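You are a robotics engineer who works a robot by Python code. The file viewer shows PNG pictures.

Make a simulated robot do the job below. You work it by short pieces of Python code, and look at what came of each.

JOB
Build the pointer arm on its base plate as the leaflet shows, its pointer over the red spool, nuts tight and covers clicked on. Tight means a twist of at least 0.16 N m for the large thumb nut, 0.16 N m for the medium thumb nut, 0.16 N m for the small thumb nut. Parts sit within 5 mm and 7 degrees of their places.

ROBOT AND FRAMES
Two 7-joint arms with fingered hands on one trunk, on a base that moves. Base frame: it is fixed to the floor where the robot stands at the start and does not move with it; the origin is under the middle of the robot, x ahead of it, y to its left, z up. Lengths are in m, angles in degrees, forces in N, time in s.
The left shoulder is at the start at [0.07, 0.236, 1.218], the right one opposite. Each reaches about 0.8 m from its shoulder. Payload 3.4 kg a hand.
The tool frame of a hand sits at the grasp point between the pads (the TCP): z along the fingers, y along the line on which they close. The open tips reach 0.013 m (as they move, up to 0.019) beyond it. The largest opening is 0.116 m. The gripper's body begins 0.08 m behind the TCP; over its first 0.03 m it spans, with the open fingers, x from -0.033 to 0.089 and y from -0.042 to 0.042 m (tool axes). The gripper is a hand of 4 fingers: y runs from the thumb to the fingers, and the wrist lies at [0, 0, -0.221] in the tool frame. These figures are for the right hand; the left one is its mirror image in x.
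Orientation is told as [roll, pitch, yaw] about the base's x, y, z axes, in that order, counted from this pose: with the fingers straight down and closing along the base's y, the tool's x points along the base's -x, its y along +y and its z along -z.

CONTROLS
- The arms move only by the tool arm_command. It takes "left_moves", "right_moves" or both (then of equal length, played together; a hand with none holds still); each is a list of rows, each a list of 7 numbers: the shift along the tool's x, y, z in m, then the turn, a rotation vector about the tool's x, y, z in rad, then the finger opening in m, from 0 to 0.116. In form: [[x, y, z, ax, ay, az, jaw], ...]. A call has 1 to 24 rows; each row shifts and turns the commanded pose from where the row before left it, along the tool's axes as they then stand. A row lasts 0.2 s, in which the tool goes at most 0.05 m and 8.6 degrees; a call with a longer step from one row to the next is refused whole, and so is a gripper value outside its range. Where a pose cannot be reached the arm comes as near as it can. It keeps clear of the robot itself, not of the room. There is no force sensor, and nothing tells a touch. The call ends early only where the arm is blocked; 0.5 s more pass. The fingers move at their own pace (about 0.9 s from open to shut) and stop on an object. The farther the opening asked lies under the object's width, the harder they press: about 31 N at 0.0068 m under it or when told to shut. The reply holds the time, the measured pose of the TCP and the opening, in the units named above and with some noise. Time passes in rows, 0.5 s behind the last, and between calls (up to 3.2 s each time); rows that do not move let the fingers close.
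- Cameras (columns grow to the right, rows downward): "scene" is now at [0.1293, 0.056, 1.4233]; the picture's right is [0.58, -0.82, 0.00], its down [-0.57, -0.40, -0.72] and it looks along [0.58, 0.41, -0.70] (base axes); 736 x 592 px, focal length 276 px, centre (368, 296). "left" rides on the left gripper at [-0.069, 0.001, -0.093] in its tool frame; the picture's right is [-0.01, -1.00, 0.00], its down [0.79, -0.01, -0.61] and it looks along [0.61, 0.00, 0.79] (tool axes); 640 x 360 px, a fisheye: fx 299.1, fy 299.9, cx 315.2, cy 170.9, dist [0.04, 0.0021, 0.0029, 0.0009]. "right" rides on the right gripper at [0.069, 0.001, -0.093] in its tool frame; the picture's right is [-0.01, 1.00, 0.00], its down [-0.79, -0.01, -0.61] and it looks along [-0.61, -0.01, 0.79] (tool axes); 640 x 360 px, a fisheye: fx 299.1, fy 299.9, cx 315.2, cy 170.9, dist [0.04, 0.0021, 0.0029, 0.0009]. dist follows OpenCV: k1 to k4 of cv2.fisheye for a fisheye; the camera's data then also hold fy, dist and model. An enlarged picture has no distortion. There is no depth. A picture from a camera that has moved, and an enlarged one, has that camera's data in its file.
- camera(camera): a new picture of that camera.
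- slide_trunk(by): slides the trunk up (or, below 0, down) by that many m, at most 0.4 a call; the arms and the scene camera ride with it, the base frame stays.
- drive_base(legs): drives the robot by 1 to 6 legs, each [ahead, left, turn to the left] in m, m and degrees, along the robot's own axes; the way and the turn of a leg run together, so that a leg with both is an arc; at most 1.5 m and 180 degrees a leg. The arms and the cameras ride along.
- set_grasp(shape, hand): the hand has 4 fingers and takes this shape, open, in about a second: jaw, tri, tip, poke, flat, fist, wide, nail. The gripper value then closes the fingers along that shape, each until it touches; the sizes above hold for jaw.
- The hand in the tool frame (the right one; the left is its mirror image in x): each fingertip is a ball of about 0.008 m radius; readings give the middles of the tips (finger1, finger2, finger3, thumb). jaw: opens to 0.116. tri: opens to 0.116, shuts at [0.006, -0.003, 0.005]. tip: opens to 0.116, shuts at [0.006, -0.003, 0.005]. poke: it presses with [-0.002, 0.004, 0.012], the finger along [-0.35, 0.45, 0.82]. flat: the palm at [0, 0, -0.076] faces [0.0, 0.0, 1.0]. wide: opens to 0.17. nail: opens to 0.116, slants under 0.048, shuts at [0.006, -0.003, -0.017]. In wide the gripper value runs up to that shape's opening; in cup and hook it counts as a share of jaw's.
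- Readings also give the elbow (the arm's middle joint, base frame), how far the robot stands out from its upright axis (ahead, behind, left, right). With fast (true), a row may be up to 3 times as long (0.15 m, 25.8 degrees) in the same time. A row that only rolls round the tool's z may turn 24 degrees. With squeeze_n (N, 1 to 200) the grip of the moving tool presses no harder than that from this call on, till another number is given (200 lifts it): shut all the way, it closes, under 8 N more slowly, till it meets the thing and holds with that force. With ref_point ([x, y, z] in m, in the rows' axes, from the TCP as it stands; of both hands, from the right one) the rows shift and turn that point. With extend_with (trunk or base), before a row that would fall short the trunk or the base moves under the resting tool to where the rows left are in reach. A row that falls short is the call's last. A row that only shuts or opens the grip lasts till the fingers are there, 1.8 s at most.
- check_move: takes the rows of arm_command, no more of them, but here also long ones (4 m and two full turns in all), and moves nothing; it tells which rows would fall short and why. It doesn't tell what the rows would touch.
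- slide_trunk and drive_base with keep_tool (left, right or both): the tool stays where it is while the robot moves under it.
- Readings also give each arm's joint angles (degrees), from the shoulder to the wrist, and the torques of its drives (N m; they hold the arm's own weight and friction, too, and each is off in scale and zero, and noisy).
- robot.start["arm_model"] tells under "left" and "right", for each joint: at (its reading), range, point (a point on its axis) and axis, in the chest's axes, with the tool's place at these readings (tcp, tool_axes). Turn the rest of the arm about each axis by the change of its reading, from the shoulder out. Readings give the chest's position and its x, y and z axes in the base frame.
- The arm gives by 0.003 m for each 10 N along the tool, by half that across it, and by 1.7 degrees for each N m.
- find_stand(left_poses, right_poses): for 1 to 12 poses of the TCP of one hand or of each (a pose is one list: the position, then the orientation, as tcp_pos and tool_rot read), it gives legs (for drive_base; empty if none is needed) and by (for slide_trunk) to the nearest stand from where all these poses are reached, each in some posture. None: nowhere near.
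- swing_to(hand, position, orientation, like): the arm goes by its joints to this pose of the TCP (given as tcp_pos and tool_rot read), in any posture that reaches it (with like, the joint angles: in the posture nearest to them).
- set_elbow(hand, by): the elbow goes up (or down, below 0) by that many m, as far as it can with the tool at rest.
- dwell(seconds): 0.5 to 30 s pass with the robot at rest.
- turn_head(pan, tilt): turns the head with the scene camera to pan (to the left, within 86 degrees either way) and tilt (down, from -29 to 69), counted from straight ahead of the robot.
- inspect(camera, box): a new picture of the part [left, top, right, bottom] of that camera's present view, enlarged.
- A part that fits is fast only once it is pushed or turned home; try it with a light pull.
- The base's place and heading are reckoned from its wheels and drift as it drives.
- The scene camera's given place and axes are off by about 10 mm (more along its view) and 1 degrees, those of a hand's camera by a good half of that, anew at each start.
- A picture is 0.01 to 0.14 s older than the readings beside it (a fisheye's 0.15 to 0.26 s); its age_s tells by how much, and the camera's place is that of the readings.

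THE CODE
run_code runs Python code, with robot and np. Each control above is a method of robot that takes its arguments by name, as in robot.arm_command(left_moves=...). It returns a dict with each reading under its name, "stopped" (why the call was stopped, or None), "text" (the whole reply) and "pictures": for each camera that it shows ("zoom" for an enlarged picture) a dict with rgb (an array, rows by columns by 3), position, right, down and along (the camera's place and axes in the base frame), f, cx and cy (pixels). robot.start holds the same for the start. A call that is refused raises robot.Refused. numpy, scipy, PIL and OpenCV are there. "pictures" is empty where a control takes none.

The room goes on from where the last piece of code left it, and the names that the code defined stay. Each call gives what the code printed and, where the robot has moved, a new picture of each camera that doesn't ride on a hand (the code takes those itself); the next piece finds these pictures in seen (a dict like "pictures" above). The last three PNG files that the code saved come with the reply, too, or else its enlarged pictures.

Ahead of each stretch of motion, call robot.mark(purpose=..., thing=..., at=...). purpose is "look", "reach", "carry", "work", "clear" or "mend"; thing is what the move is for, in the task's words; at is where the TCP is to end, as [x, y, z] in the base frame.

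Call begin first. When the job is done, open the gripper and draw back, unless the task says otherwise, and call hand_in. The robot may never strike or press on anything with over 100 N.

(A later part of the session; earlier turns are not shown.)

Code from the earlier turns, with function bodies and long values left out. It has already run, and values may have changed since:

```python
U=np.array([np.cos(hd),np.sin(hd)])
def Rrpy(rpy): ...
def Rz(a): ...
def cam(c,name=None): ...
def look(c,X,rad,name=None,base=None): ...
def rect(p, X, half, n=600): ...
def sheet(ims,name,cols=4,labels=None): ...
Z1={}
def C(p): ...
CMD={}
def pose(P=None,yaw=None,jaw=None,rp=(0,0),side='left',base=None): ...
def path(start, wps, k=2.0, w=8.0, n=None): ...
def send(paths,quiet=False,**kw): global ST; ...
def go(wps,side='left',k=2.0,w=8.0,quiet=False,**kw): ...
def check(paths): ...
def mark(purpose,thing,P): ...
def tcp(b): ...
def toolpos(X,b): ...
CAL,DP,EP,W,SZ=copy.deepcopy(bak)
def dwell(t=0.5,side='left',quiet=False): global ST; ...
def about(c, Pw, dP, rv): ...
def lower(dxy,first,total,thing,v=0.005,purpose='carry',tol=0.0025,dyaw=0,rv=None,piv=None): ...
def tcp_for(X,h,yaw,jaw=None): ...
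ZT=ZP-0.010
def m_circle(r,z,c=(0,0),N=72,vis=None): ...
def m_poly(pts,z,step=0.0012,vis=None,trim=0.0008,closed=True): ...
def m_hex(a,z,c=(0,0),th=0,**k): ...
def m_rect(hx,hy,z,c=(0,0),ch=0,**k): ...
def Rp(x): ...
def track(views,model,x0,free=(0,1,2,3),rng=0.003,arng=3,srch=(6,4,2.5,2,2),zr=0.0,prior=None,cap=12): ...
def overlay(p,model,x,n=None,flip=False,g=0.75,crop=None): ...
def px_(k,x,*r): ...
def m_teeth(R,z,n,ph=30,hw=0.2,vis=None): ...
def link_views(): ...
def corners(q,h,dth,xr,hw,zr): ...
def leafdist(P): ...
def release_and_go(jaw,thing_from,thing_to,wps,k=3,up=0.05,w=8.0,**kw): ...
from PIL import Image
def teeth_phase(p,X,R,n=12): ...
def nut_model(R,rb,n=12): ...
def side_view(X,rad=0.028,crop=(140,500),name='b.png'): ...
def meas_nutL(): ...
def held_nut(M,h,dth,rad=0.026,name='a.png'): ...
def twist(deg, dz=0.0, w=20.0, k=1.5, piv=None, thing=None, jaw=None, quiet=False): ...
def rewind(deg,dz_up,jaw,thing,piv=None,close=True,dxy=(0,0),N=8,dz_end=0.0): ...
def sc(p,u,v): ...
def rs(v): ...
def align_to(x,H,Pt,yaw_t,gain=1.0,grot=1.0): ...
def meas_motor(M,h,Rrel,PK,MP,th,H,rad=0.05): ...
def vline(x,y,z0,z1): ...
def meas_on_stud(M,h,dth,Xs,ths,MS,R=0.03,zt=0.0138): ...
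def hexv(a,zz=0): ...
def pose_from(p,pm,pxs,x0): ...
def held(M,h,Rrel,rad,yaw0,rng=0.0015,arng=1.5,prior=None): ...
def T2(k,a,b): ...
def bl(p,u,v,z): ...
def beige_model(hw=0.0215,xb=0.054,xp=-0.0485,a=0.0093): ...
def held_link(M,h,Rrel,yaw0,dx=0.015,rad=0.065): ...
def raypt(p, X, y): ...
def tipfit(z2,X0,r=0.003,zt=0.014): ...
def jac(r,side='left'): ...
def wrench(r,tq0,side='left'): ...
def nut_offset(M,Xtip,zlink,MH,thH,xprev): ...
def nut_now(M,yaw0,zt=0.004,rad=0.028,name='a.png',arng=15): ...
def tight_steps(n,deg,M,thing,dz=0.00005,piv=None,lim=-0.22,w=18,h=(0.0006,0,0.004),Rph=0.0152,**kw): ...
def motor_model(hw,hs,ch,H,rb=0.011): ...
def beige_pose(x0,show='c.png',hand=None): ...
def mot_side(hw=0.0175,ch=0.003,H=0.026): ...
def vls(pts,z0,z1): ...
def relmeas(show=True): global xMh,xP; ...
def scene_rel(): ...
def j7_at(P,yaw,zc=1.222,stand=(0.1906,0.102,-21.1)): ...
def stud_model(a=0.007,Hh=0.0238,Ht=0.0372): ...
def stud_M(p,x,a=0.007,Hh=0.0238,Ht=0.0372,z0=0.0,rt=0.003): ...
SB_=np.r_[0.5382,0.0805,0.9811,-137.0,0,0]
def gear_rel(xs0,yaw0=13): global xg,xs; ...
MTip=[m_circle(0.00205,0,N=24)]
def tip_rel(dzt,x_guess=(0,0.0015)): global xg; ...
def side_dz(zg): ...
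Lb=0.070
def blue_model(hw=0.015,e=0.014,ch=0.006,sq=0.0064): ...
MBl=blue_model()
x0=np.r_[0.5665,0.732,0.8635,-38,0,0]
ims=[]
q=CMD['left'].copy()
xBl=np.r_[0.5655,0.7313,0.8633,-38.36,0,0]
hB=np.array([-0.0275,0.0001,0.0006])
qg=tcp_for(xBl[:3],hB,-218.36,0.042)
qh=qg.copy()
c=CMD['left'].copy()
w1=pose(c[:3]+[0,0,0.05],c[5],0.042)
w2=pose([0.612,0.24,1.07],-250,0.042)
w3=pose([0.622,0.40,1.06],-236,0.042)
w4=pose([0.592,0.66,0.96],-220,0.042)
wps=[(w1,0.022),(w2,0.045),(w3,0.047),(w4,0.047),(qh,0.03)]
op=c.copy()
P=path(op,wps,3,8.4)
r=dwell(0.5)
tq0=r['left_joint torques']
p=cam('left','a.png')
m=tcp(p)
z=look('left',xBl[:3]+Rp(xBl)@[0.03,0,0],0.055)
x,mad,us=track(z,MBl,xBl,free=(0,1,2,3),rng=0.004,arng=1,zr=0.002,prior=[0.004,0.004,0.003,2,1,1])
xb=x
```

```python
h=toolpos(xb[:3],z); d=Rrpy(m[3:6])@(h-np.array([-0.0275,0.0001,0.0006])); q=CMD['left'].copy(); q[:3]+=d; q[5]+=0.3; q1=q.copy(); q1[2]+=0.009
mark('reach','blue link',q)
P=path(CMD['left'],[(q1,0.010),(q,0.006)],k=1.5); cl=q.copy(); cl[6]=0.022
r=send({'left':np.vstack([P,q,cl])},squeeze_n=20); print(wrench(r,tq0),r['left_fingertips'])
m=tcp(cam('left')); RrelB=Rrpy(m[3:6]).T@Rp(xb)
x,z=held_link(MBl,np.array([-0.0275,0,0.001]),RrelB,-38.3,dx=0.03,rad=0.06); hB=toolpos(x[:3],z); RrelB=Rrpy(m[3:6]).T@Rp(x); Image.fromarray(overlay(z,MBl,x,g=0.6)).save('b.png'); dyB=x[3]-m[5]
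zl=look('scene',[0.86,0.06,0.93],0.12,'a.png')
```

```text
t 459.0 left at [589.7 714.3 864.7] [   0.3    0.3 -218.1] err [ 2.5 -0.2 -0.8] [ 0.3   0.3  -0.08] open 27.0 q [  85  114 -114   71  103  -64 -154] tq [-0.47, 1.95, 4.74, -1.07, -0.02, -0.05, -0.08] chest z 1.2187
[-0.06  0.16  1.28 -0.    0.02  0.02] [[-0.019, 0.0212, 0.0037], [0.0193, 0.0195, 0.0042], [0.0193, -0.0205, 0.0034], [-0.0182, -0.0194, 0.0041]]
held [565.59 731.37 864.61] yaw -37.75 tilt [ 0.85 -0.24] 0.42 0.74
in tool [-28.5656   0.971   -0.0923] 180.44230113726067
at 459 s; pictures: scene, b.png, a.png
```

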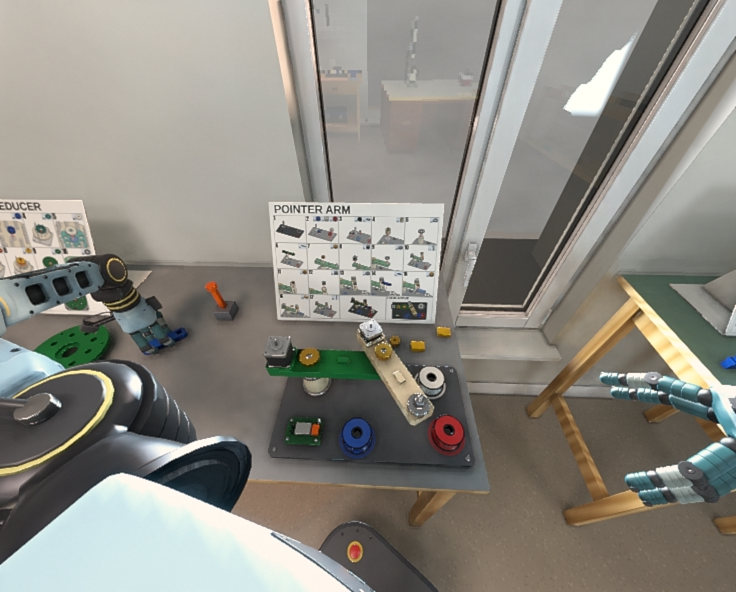

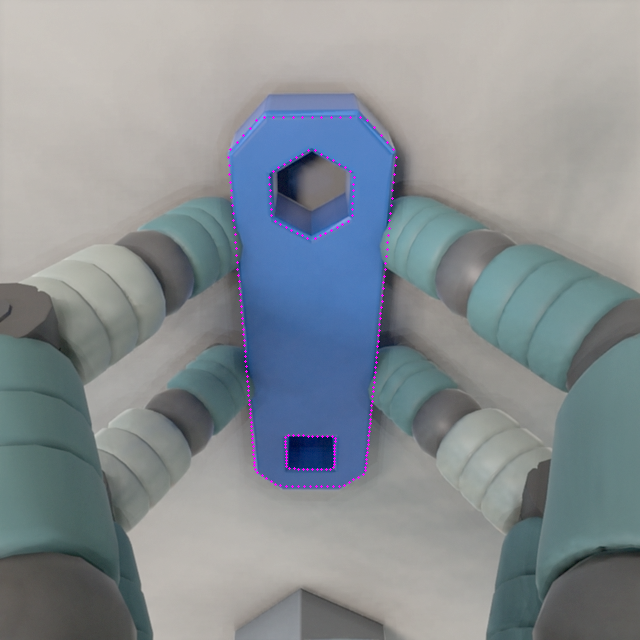

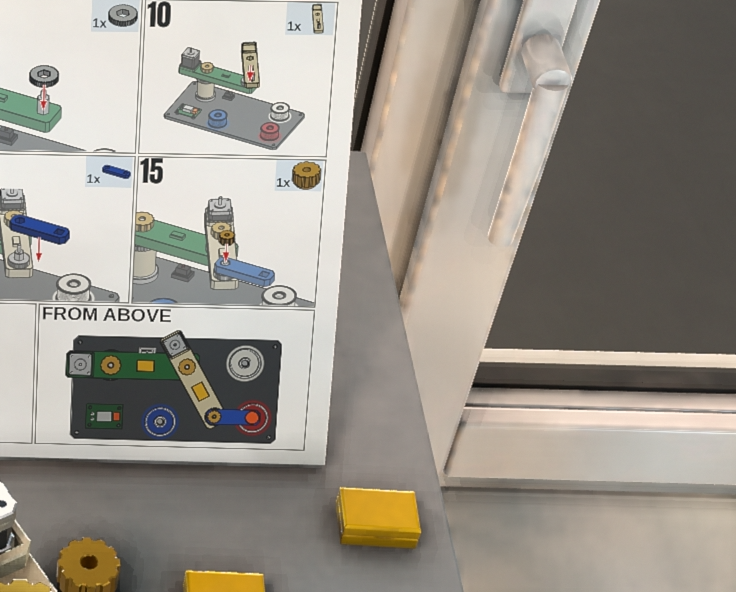

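```python
qh=tcp_for(SB_[:3]+[0,0,0.037+0.004+0.014],hB,-77.0-dyB)
c=CMD['left'].copy()
w1=pose(c[:3]+[0,0,0.02],c[5]); w2=pose([0.598,0.63,0.975],-220); w3=pose([0.63,0.40,1.065],-232); w4=pose([0.615,0.22,1.075],-245); w5=qh.copy(); w5[:3]+=[0.003,0.005,0.022]
wps=[(w1,0.01),(w2,0.04),(w3,0.046),(w4,0.046),(w5,0.042),(qh,0.015)]
P=path(c,wps,3,8); check({'left':P}); print(len(P), np.abs(np.linalg.norm(np.diff(P[:,:3],axis=0),axis=1)).max())
if len(P)<=24:
    mark('carry','blue link',qh); r=send({'left':P}); r=dwell(0.5); tq0=r['left_joint torques']; print(r['left_fingertips'])
    p=cam('left'); m=tcp(p); print('off',np.round((CMD['left']-m)[:3]*1000,1))
    xb,z=held_link(MBl,hB,RrelB,-77,dx=0.02,rad=0.06); Image.fromarray(overlay(z,MBl,xb,g=0.7)).save('b.png')
    s=side_view(SB_[:3]+[0,0,0.03],0.04,(0,640),'c.png')
    zs=look('scene',SB_[:3]+[0,0,0.03],0.04,'a.png')
```

```text
check 23 rows: every row is in reach
left fingertips at the last pose, as now bent (base frame): [[0.517, 0.064, 1.033], [0.526, 0.028, 1.034], [0.565, 0.036, 1.034], [0.557, 0.073, 1.033]]
23 0.04633164514403299
t 464.7 left at [ 545.8   52.3 1037.6] [   0.1    0.1 -257.5] err [-0.2 -0.6  2.5] [ 0.1   0.1  -0.09] open 27.1 q [  83   37  -76  126   91 -101  -59] tq [9.6, 0.74, 5.12, 0.35, -0.07, -0.04, -0.1] chest z 1.2197
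dwell t 465.2 err [-0.1 -0.4  2.5] [ 0.1   0.1  -0.09] open 27.1 tq [10.11, 0.43, 5.21, 0.09, -0.02, -0.07, -0.07] chest [0.1924, 0.0989, 1.2197]
[[-0.019, 0.0212, 0.0037], [0.0193, 0.0195, 0.0042], [0.0193, -0.0205, 0.0034], [-0.0182, -0.0194, 0.0041]]
off [ 0.3 -1.2 -2.4]
held [ 539.01   80.81 1037.16] yaw -76.72 tilt [0.29 0.67] 0.3 0.78
in tool [-27.5791   0.693    0.3607] 180.77213968412855
at 465 s; pictures: scene, b.png, c.png, a.png
```

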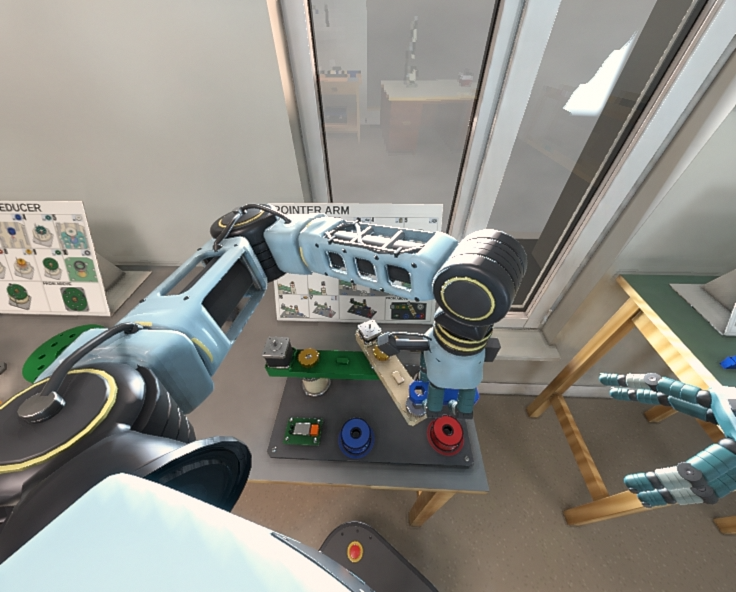

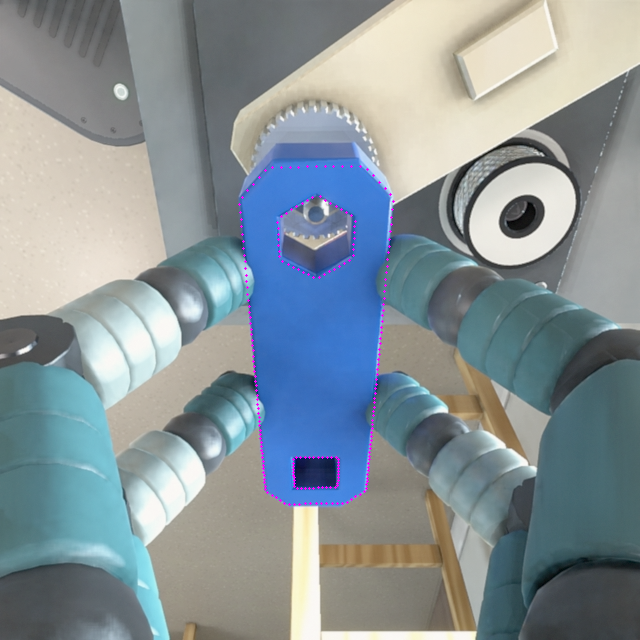

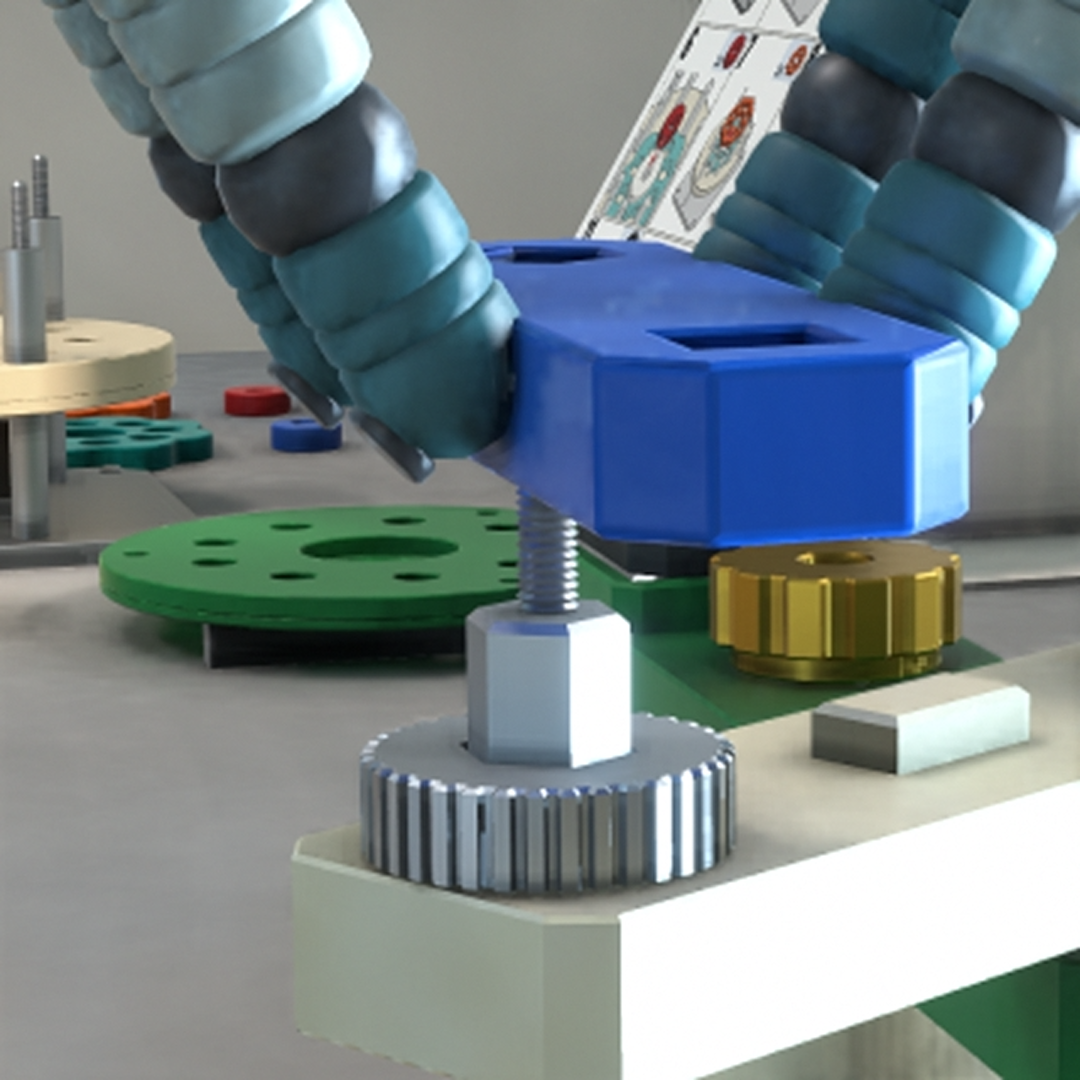

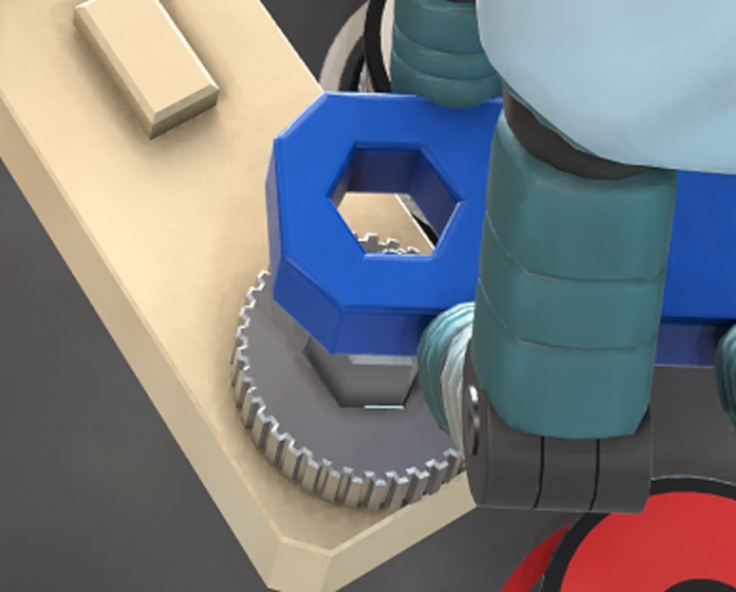

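```python
MBlside=[m_poly([(0.078,-0.015),(0.084,-0.009),(0.084,0.009),(0.078,0.015)],zz,closed=False) for zz in (-0.0005,-0.0136)]+[vline(0.078,-0.015,-0.013,-0.001),vline(0.084,-0.009,-0.013,-0.001),vline(0.084,0.009,-0.013,-0.001),vline(0.078,0.015,-0.013,-0.001),m_hex(0.0077,0,th=30,vis='in'),m_rect(0.0064,0.0064,0,c=(0.07,0))]
def blue_rel(guess=(0,0)):
    global xb
    xb,z=held_link(MBl,hB,RrelB,-77,dx=0.02,rad=0.06)
    s=look('right',SB_[:3]+[0.008,0,0.025],0.035)
    a,mad,us=track(s,MBlside,xb,free=(0,2,4),rng=0,arng=0,srch=(16,10,6,4,2.5,2),prior=[0.003,0.003,0.003,1,0.5,0.5]); px_('blue side',a,mad,us)
    Mg=[m_circle(0.0178,0.0096,vis='out'),m_circle(0.0178,0.0004,vis='out')]+stud_M(s,SB_,z0=0.0102)[3:]
    b,mad,us=track(s,Mg,SB_,free=(0,2),rng=0,arng=0,srch=(12,8,6,4,2.5,2)); px_('stud side',b,mad,us)
    dzt=b[2]+0.037-a[2]; print('tip over link top %.1f, link bottom over hex top %.1f, side: stud right by %.2f'%(dzt*1000,(-dzt-0.014+0.013)*1000,(b[0]-a[0])*1000))
    z2=look('left',xb[:3],0.022); x2,mad,us=track(z2,MBl,xb,free=(0,1),rng=0,arng=0); px_('near',x2,mad,us)
    t,mad,us=track(z2,MTip,np.r_[x2[:3]+[*guess,dzt],0],free=(0,1),rng=0.0025,arng=0); px_('tip',t,mad,us); print('tip-hole',np.round((t-x2)[:3]*1000,2))
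    sheet([overlay(dict(z2,rgb=overlay(z2,MBl,x2,g=0.8)),MTip,t,g=1),overlay(dict(s,rgb=overlay(s,MBlside,a,g=1)),Mg,b,flip=True)],'a.png',cols=2)
    return (t-x2)[:3]
d=blue_rel()
zs=look('scene',SB_[:3]+[0,0,0.03],0.04); MGt=[m_teeth(0.0175,0.01,36,0,vis=None),m_circle(0.0178,0.0004,vis='out')]
a2,mad,us=track(zs,MBl,xb,free=(0,1),rng=0.003,arng=0); px_('blue scene',a2,mad,us)
b2,mad,us=track(zs,[m_circle(0.0178,0.0096),m_circle(0.0178,0.0004,vis='out'),m_hex(0.007,0.01,th=30,vis='out')],SB_,free=(0,1),rng=0.003,arng=0); px_('gear scene',b2,mad,us); print((b2-a2)[:3]*1000)
```

```text
held [ 538.86   81.27 1037.15] yaw -76.75 tilt [ 0.13 -0.17] 0.3 0.75
in tool [-28.0524   0.7381   0.3737] 180.7375845648839
blue side [ 538.33   81.27 1037.11] yaw -76.75 tilt [-0.05 -0.17] 0.66 0.74
stud side [539.19  80.5  980.07] yaw -137.00 tilt [0. 0.] 0.53 0.89
tip over link top -20.0, link bottom over hex top 19.0, side: stud right by 0.86
near [ 538.89   81.13 1037.15] yaw -76.75 tilt [ 0.13 -0.17] 0.58 0.37
tip [ 539.72   79.07 1017.11] yaw 0.00 tilt [0. 0.] 0.84 1.0
tip-hole [  0.83  -2.06 -20.05]
blue scene [ 538.78   80.99 1037.15] yaw -76.75 tilt [ 0.13 -0.17] 0.79 0.32
gear scene [539.66  79.44 980.2 ] yaw -137.00 tilt [0. 0.] 0.68 0.74
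[  0.8778  -1.5566 -56.9512]
at 465 s; pictures: a.png
```

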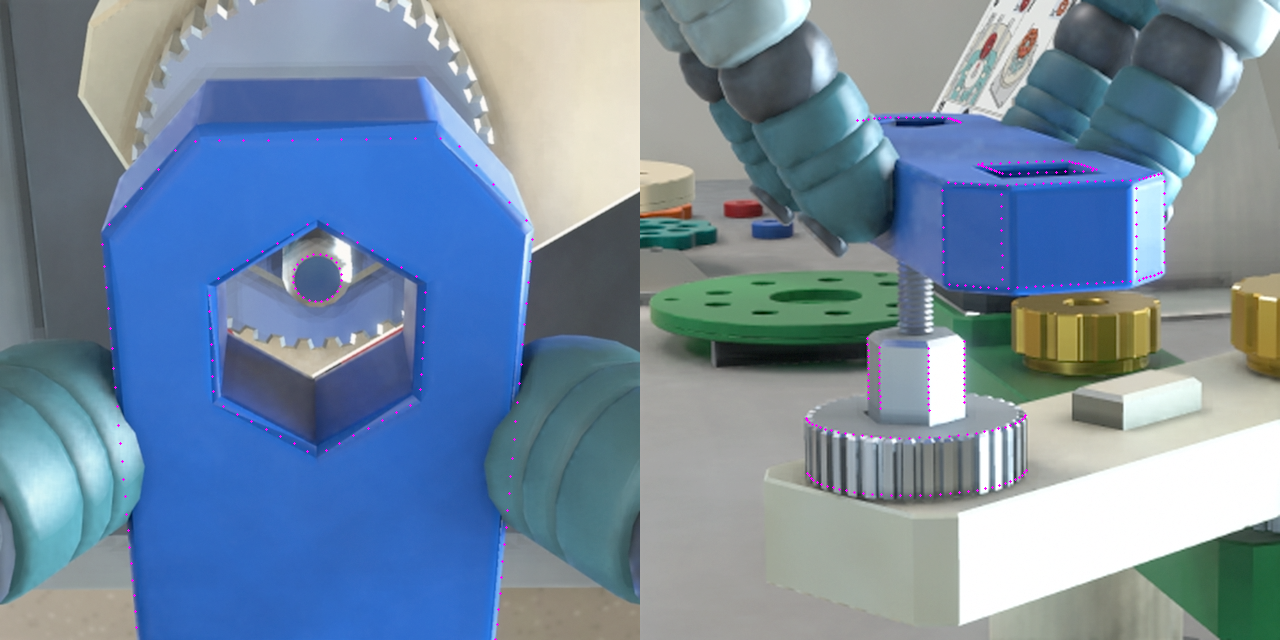

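```python
MBl=blue_model(e=0.015,ch=0.007)
MBlside=[m_poly([(0.078,-0.015),(0.085,-0.008),(0.085,0.008),(0.078,0.015)],zz,closed=False) for zz in (-0.0005,-0.0136)]+[vline(0.078,-0.015,-0.013,-0.001),vline(0.085,-0.008,-0.013,-0.001),vline(0.085,0.008,-0.013,-0.001),vline(0.078,0.015,-0.013,-0.001),m_hex(0.0077,0,th=30,vis='in'),m_rect(0.0064,0.0064,0,c=(0.07,0))]
off=CMD['left'][:3]-m[:3]
q=about(CMD['left'],xb[:3]+off,np.array([0.0005,-0.001,-0.0162]),[0,0,-0.2]); mark('carry','blue link',q)
r=go([(q,0.007)],k=1.5); r=dwell(0.5); tq0=r['left_joint torques']
d=blue_rel()
```

```text
t 466.3 left at [ 547.2   50.8 1019.9] [   0.1    0.1 -257.5] err [ 0.9 -1.   1. ] [0.1  0.1  0.11] open 27.1 q [ 82  37 -78 125  88 -99 -59] tq [9.75, 0.71, 5.4, 0.46, -0.08, 0.01, -0.05] chest z 1.2197
dwell t 466.8 err [ 0.8 -0.9  0.9] [0.1  0.1  0.11] open 27.1 tq [10.4, 0.49, 5.26, 0.44, -0.02, -0.06, -0.01] chest [0.1924, 0.0989, 1.2197]
held [ 538.36   78.11 1019.48] yaw -76.73 tilt [ 0.01 -0.11] 0.28 0.77
in tool [-28.1004   0.728    0.3954] 180.74983380552746
blue side [ 539.17   78.11 1019.16] yaw -76.73 tilt [-0.13 -0.11] 0.64 0.87
stud side [539.21  80.5  979.69] yaw -137.00 tilt [0. 0.] 0.76 0.66
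tip over link top -2.5, link bottom over hex top 1.5, side: stud right by 0.04
near [ 538.38   77.99 1019.48] yaw -76.73 tilt [ 0.01 -0.11] 0.72 0.38
tip [ 538.16   77.71 1017.01] yaw 0.00 tilt [0. 0.] 0.57 1.0
tip-hole [-0.22 -0.28 -2.47]
at 467 s; pictures: scene, a.png
```

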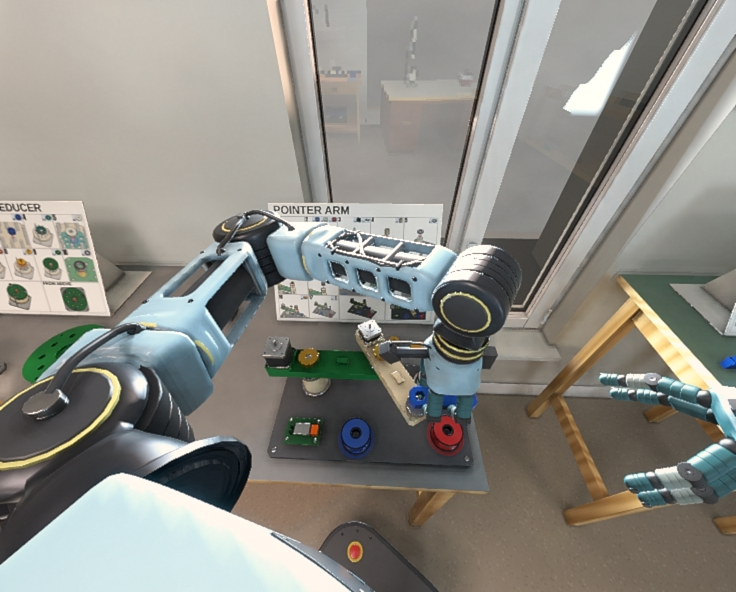

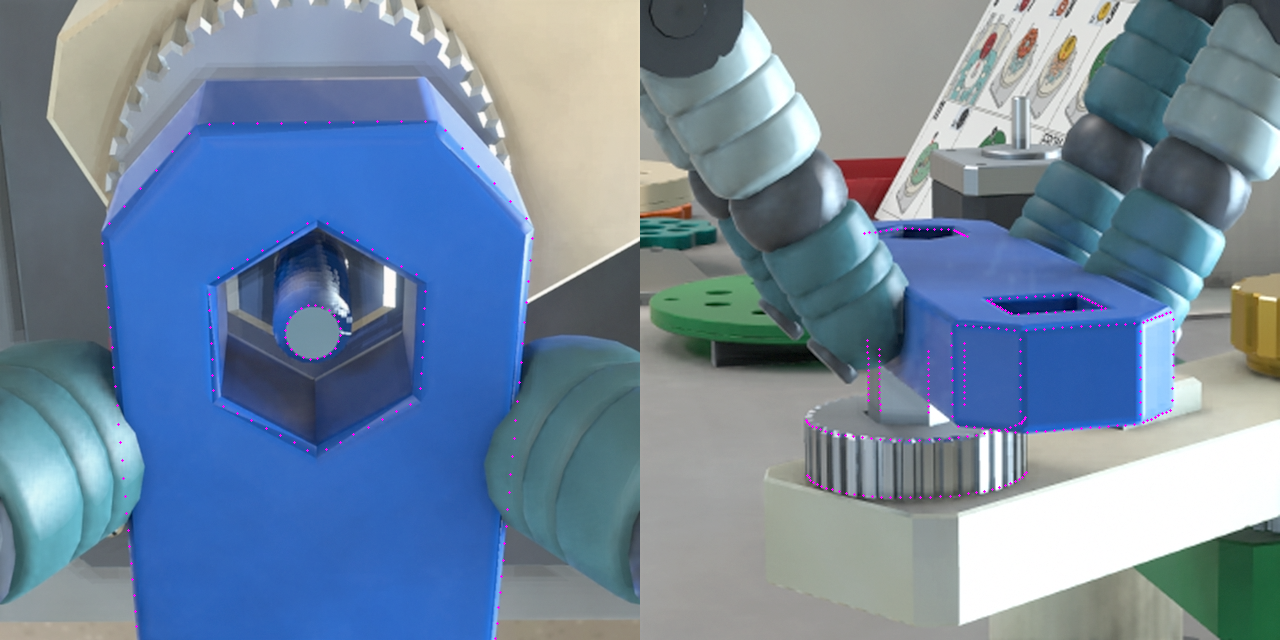

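```python
ok=lower(np.array([0.0,0.0002]),0.007,0.0162,'blue link',v=0.004,tol=0.003)
r=dwell(0.5); print(wrench(r,tq0),r['left_fingertips'])
d=blue_rel(); s=side_view(SB_[:3]+[0.005,0,0.02],0.035,(60,580),'c.png')
zn=look('scene',W['nutS'],0.03,'b.png')
```

```text
t 468.0 left at [ 545.5   52.2 1012.4] [   0.1    0.1 -257.5] err [-0.9  0.2  0.5] [0.1  0.1  0.11] open 27.1 q [ 81  37 -78 126  88 -99 -59] tq [9.73, -0.19, 5.06, 0.0, -0.09, 0.08, -0.07] chest z 1.2197
t 469.1 left at [ 546.5   51.1 1005.3] [   0.1    0.1 -257.5] err [ 0.2 -0.9  2.6] [0.1  0.1  0.11] open 27.1 q [ 80  37 -79 126  86 -98 -60] tq [9.71, 0.18, 5.06, 0.6, -0.14, -0.02, -0.04] chest z 1.2197
dz at end 1.7
dwell t 469.6 err [-0.  -0.9  2.4] [0.1  0.1  0.11] open 27.1 tq [10.01, 0.39, 5.24, 0.75, -0.01, -0.09, -0.05] chest [0.1924, 0.0989, 1.2197]
[ 0.27 -0.18  0.22  0.01  0.04  0.04] [[-0.0185, 0.0196, 0.0044], [0.0193, 0.0195, 0.0042], [0.0193, -0.0205, 0.0034], [-0.0182, -0.0194, 0.0041]]
held [ 539.14   77.89 1005.36] yaw -76.70 tilt [ 0.17 -0.24] 0.27 0.78
in tool [-28.1003   0.7029   0.2786] 180.72757206233797
blue side [ 538.16   77.89 1004.94] yaw -76.70 tilt [ 0.34 -0.24] 0.47 0.77
stud side [539.12  80.5  980.  ] yaw -137.00 tilt [0. 0.] 0.61 0.29
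tip over link top 12.1, link bottom over hex top -13.1, side: stud right by 0.96
near [ 539.12   77.85 1005.36] yaw -76.70 tilt [ 0.17 -0.24] 0.62 0.38
tip [ 539.19   77.1  1017.42] yaw 0.00 tilt [0. 0.] 0.69 0.92
tip-hole [ 0.07 -0.75 12.06]
at 470 s; pictures: scene, a.png, c.png, b.png
```

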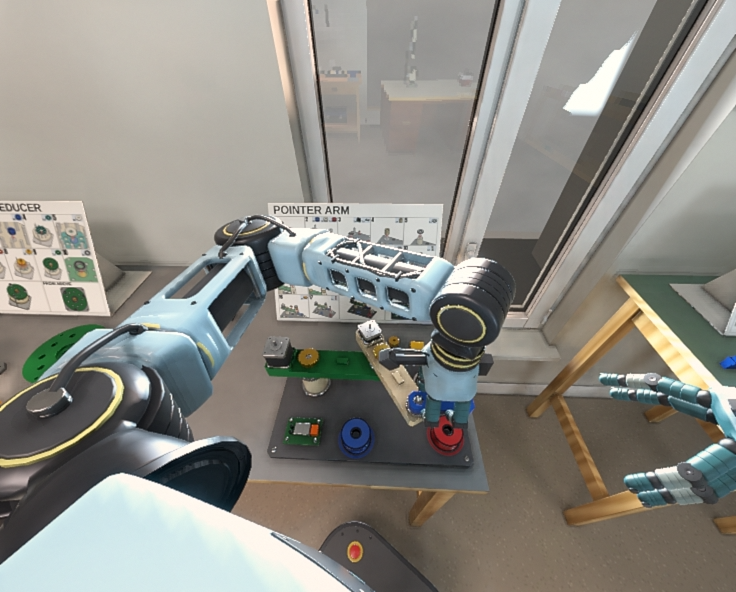

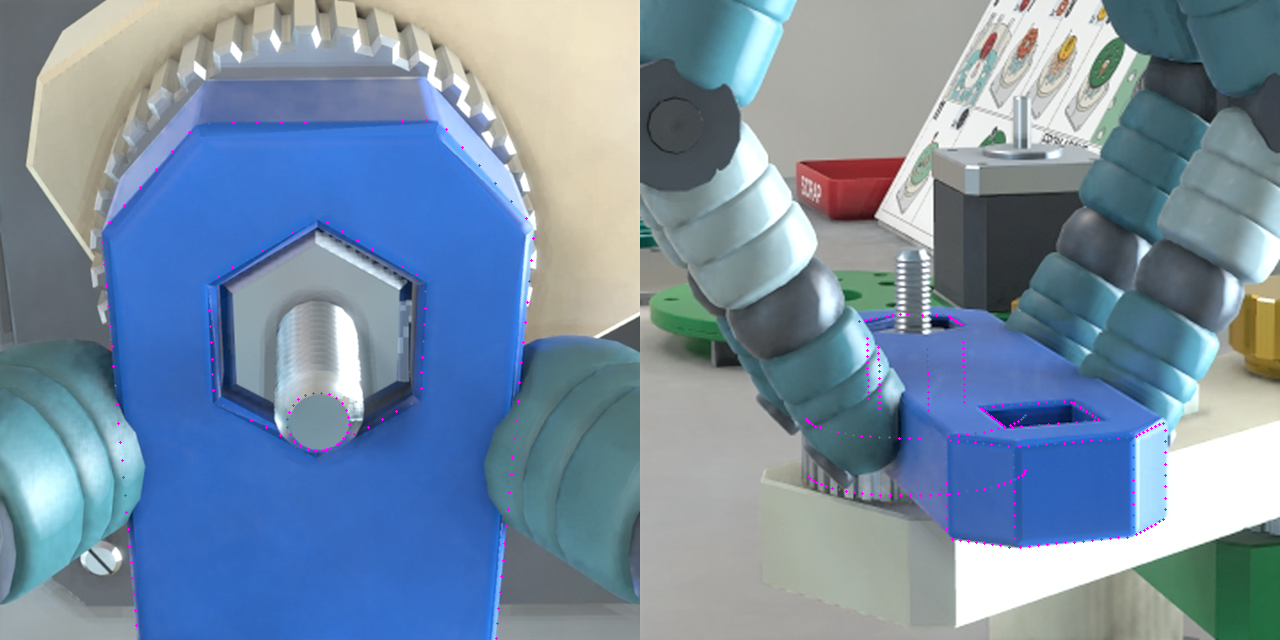

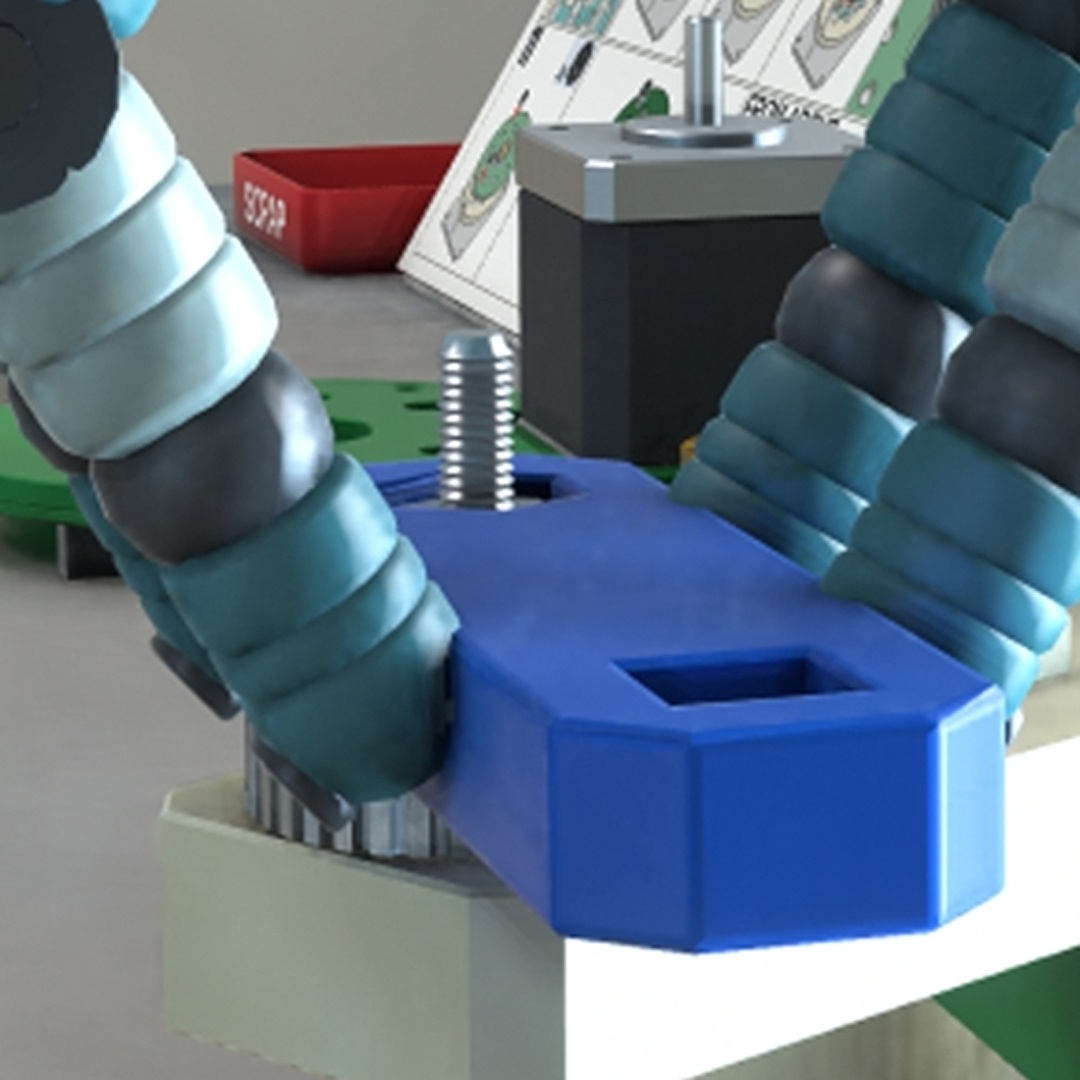

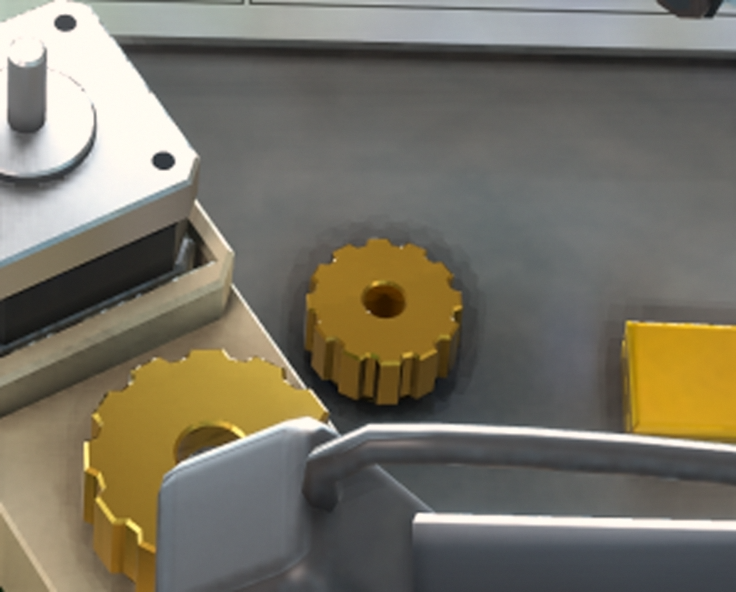

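```python
q=CMD['left'].copy(); q[2]-=0.0016; mark('carry','blue link',q); r=go([(q,0.003)],k=1.0); print(wrench(r,tq0))
xb,z=held_link(MBl,hB,RrelB,-77,dx=0.02,rad=0.06)
def cover_model(hx=0.016,hy=0.010,H=0.012): return [m_rect(hx-0.0005,hy-0.0005,0),m_rect(hx,hy,-H+0.0003,vis='out')]
zc1=look('scene',[0.745,0.095,0.856],0.03); zc2=look('scene',[0.8,0.037,0.856],0.03)
sheet([rect(Z1[('cov1','SC')],[0.745,0.095,0.8613],0.03,500),rect(Z1[('cov1','RB')],[0.745,0.095,0.8613],0.03,500),rect(Z1[('cov2','SC')],[0.8,0.037,0.8613],0.03,500),rect(Z1[('cov2','RB')],[0.8,0.037,0.8613],0.03,500)],'a.png',cols=2)
sheet([look('right',[0.745,0.095,0.856],0.03)['rgb'][::-1,::-1],look('right',[0.8,0.037,0.856],0.03)['rgb'][::-1,::-1]],'b.png',cols=2)
```

```text
t 470.4 left at [ 544.5   50.5 1002.7] [   0.1    0.1 -257.5] err [-1.8 -1.6  1.6] [0.1  0.1  0.11] open 27.1 q [ 80  37 -79 126  86 -98 -60] tq [9.76, -0.06, 5.02, 0.39, -0.08, -0.09, -0.08] chest z 1.2197
[-0.2   0.13  1.29 -0.02  0.02  0.07]
held [ 538.24   77.76 1003.63] yaw -76.78 tilt [ 0.27 -0.32] 0.28 0.79
in tool [-28.1191   0.7388   0.1261] 180.76460734655916
at 470 s; pictures: scene, a.png, b.png
```

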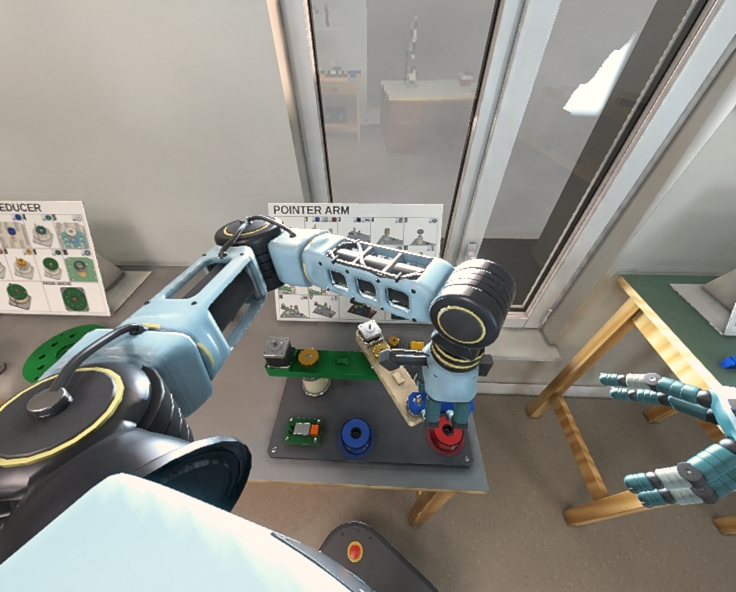

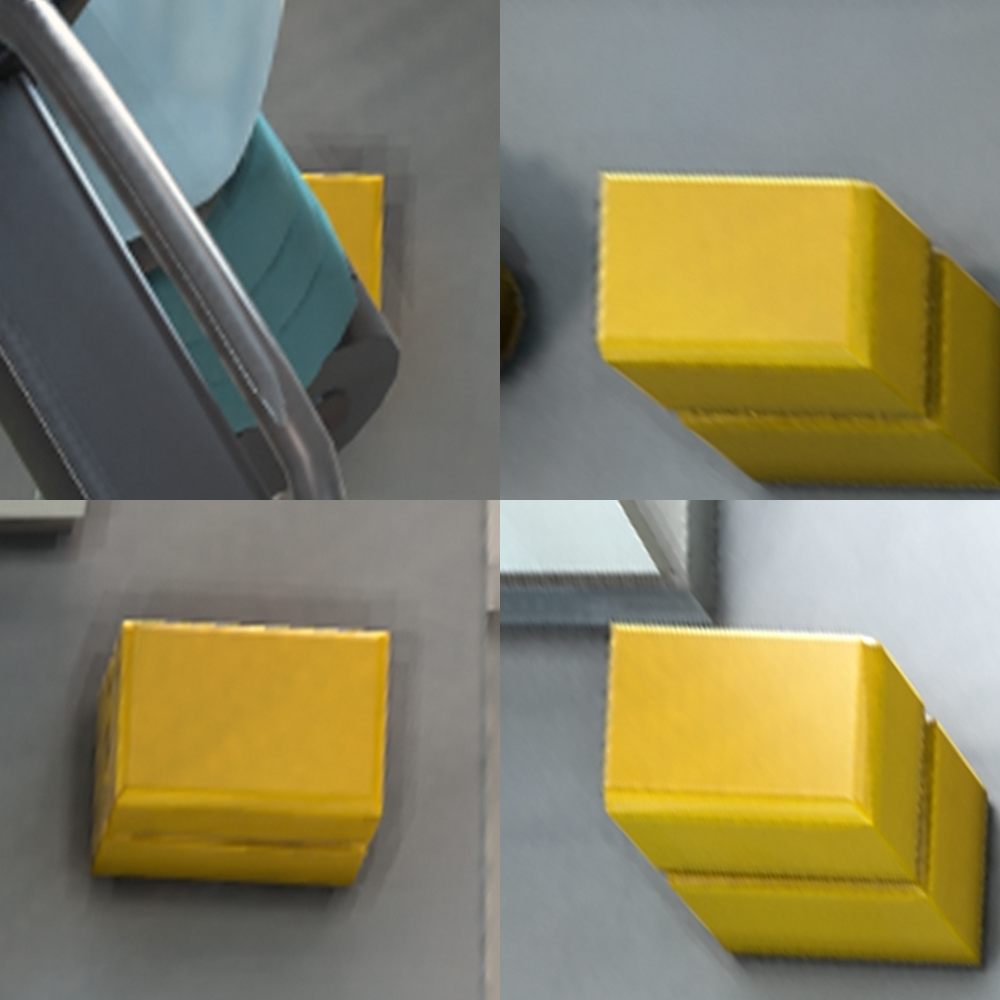

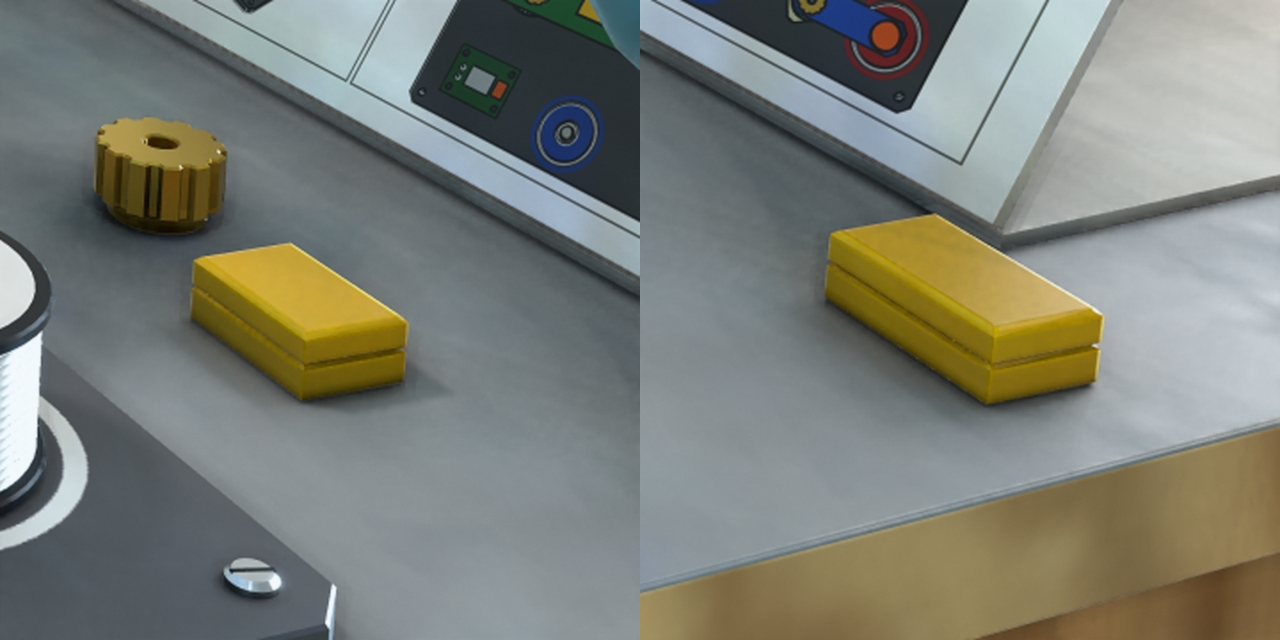

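```python
def cover_model(hx=0.016,hy=0.011,H=0.0125,ch=0.001): return [m_rect(hx-ch,hy-ch,0),m_rect(hx,hy,-H+0.0003,vis='out')]
MC=cover_model(); XC={}; ims=[]
for nm,g in (('cov1',[0.7445,0.0945,0.8618,-77.5]),('cov2',[0.8035,0.037,0.8618,-78.5])):
    vs=[look('scene',g[:3],0.03),look('right',g[:3],0.03)] if nm=='cov2' else [Z1[(nm,'S20')],look('right',g[:3],0.03)]
    xs_=[]
    for v in vs:
        x,mad,us=track(v,MC,np.r_[g,0,0],free=(0,1,3),rng=0.004,arng=2); px_(nm,x,mad,us); xs_.append(x); ims.append(overlay(v,MC,x,n=500,crop=1.4,g=1))
    XC[nm]=xs_[0]
sheet(ims,'a.png',cols=4)
def hand_pts(o):
    P=[]
    for sx in (-1,1):
        for sy in (-1,1):
            y0=o/2+0.008; ch=[(y0,0.0048,0.008),(y0+0.010,-0.012,0.009),(0.038+0.3*o,-0.040,0.0125),(0.034,-0.076,0.012)]
            for a,b in zip(ch[:-1],ch[1:]):
                for t in np.linspace(0,1,5): e=np.array(a)*(1-t)+np.array(b)*t; P.append([sx*0.019,sy*e[0],e[1],e[2]])
            P.append([sx*0.019,sy*(y0+0.005),0.0105,0.004])
    for x in np.linspace(-0.023,0.023,4):
        for y in np.linspace(-0.032,0.032,5):
            for z in (-0.086,-0.1,-0.12): P.append([x,y,z,0.010])
    for z in (-0.14,-0.16,-0.18): P.append([0,0,z,0.032])
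    P.append([0,0,-0.221,0.055])
    for z in (-0.098,-0.11,-0.12): P.append([0.038,0,z,0.008])
    for x in (-0.045,-0.06,-0.072,-0.084):
        for y in (-0.014,0,0.014):
            for z in (-0.095,-0.11,-0.13): P.append([x,y,z,0.009])
    return np.array(P)
def boxd(P,c,yaw,lo,hi):
    L=(P-np.r_[c[:2],0])@Rz(np.radians(yaw)); return np.linalg.norm(np.maximum(np.maximum(np.array(lo)-L,L-np.array(hi)),0),axis=1)
OBS={'beige':([0.6185,0.1555],-137.2,[-0.071,-0.022,0.963],[0.132,0.022,0.983]),'motS':([0.6185,0.1555],-137.2,[-0.071,-0.022,0.98],[-0.027,0.022,1.010]),'shS':([0.6545,0.1887],0,[-0.003,-0.003,1.0],[0.003,0.003,1.028]),
 'green':([0.5854,0.2931],-77,[-0.082,-0.0255,0.934],[0.166,0.0255,0.955]),'motL':([0.573,0.348],-77,[-0.0255,-0.0255,0.95],[0.0255,0.0255,1.001]),'shL':([0.573,0.348],0,[-0.003,-0.003,1.0],[0.003,0.003,1.02]),
 'nutM':([0.6185,0.1555],-137,[-0.015,-0.015,0.98],[0.015,0.015,0.998]),'nutL':([0.5854,0.2931],-77,[-0.019,-0.019,0.95],[0.019,0.019,0.971]),
 'cov1':(XC['cov1'][:2],XC['cov1'][3],[-0.016,-0.011,0.84],[0.016,0.011,0.862]),'cov2':(XC['cov2'][:2],XC['cov2'][3],[-0.016,-0.011,0.84],[0.016,0.011,0.862]),
 'spW':([0.6494,0.057],0,[-0.024,-0.024,0.85],[0.024,0.024,0.89]),'blue':([0.5385,0.079],-77,[-0.015,-0.015,0.98],[0.085,0.015,1.005]),'stud':([0.5385,0.079],0,[-0.003,-0.003,1.0],[0.003,0.003,1.018])}
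def clear(q,skip=(),o=None):
    H=hand_pts(q[6] if o is None else o); P=q[:3]+H[:,:3]@Rrpy(q[3:6]).T; out={k:(boxd(P,*v)-H[:,3]).min() for k,v in OBS.items() if k not in skip}
    u=P[:,:2]@U; out['leaf']=((0.825+(P[:,2]-ZT)*0.58-u)*0.865-H[:,3]).min(); k=min(out,key=out.get); return round(out[k]*1000,1),k
for px in (0.0194,-0.0184):
    for yaw in range(-320,41,15):
        q=tcp_for(W['nutS'],[px,0,0.001],yaw,0.036); cs=[clear(q+np.r_[0,0,dz,0,0,0,0]) for dz in (0,0.02,0.04,0.06,0.08,0.1,0.12)]
        if min(cs)[0]>3: print(px,yaw,cs[0],min(cs))
```

```text
cov1 [742.08  95.37 861.8 ] yaw -78.17 tilt [0. 0.] 0.35 0.77
cov1 [742.67  95.49 861.8 ] yaw -78.19 tilt [0. 0.] 0.4 1.0
cov2 [806.41  40.52 861.8 ] yaw -81.83 tilt [0. 0.] 0.92 0.29
cov2 [802.92  37.96 861.8 ] yaw -79.55 tilt [0. 0.] 0.54 1.0
0.0194 -320 (np.float64(13.2), 'cov1') (np.float64(11.7), 'beige')
0.0194 -305 (np.float64(16.3), 'leaf') (np.float64(3.7), 'beige')
0.0194 -290 (np.float64(18.3), 'leaf') (np.float64(6.1), 'beige')
0.0194 -95 (np.float64(5.2), 'cov1') (np.float64(5.2), 'cov1')
0.0194 -20 (np.float64(8.3), 'cov1') (np.float64(8.3), 'cov1')
0.0194 -5 (np.float64(5.5), 'cov1') (np.float64(5.5), 'cov1')
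0.0194 10 (np.float64(4.6), 'cov1') (np.float64(4.6), 'cov1')
0.0194 25 (np.float64(6.9), 'cov1') (np.float64(6.9), 'cov1')
0.0194 40 (np.float64(13.2), 'cov1') (np.float64(11.7), 'beige')
-0.0184 -275 (np.float64(5.5), 'cov1') (np.float64(5.5), 'cov1')
-0.0184 -170 (np.float64(4.6), 'cov1') (np.float64(4.6), 'cov1')
-0.0184 -155 (np.float64(6.3), 'cov1') (np.float64(6.3), 'cov1')
-0.0184 -140 (np.float64(12.3), 'cov1') (np.float64(10.8), 'beige')
-0.0184 -125 (np.float64(17.0), 'leaf') (np.float64(3.5), 'beige')
-0.0184 -110 (np.float64(18.8), 'leaf') (np.float64(6.6), 'beige')
-0.0184 -50 (np.float64(9.3), 'beige') (np.float64(9.3), 'beige')
-0.0184 -20 (np.float64(4.0), 'beige') (np.float64(4.0), 'beige')
-0.0184 -5 (np.float64(5.5), 'cov1') (np.float64(5.5), 'cov1')
at 470 s; pictures: a.png
```

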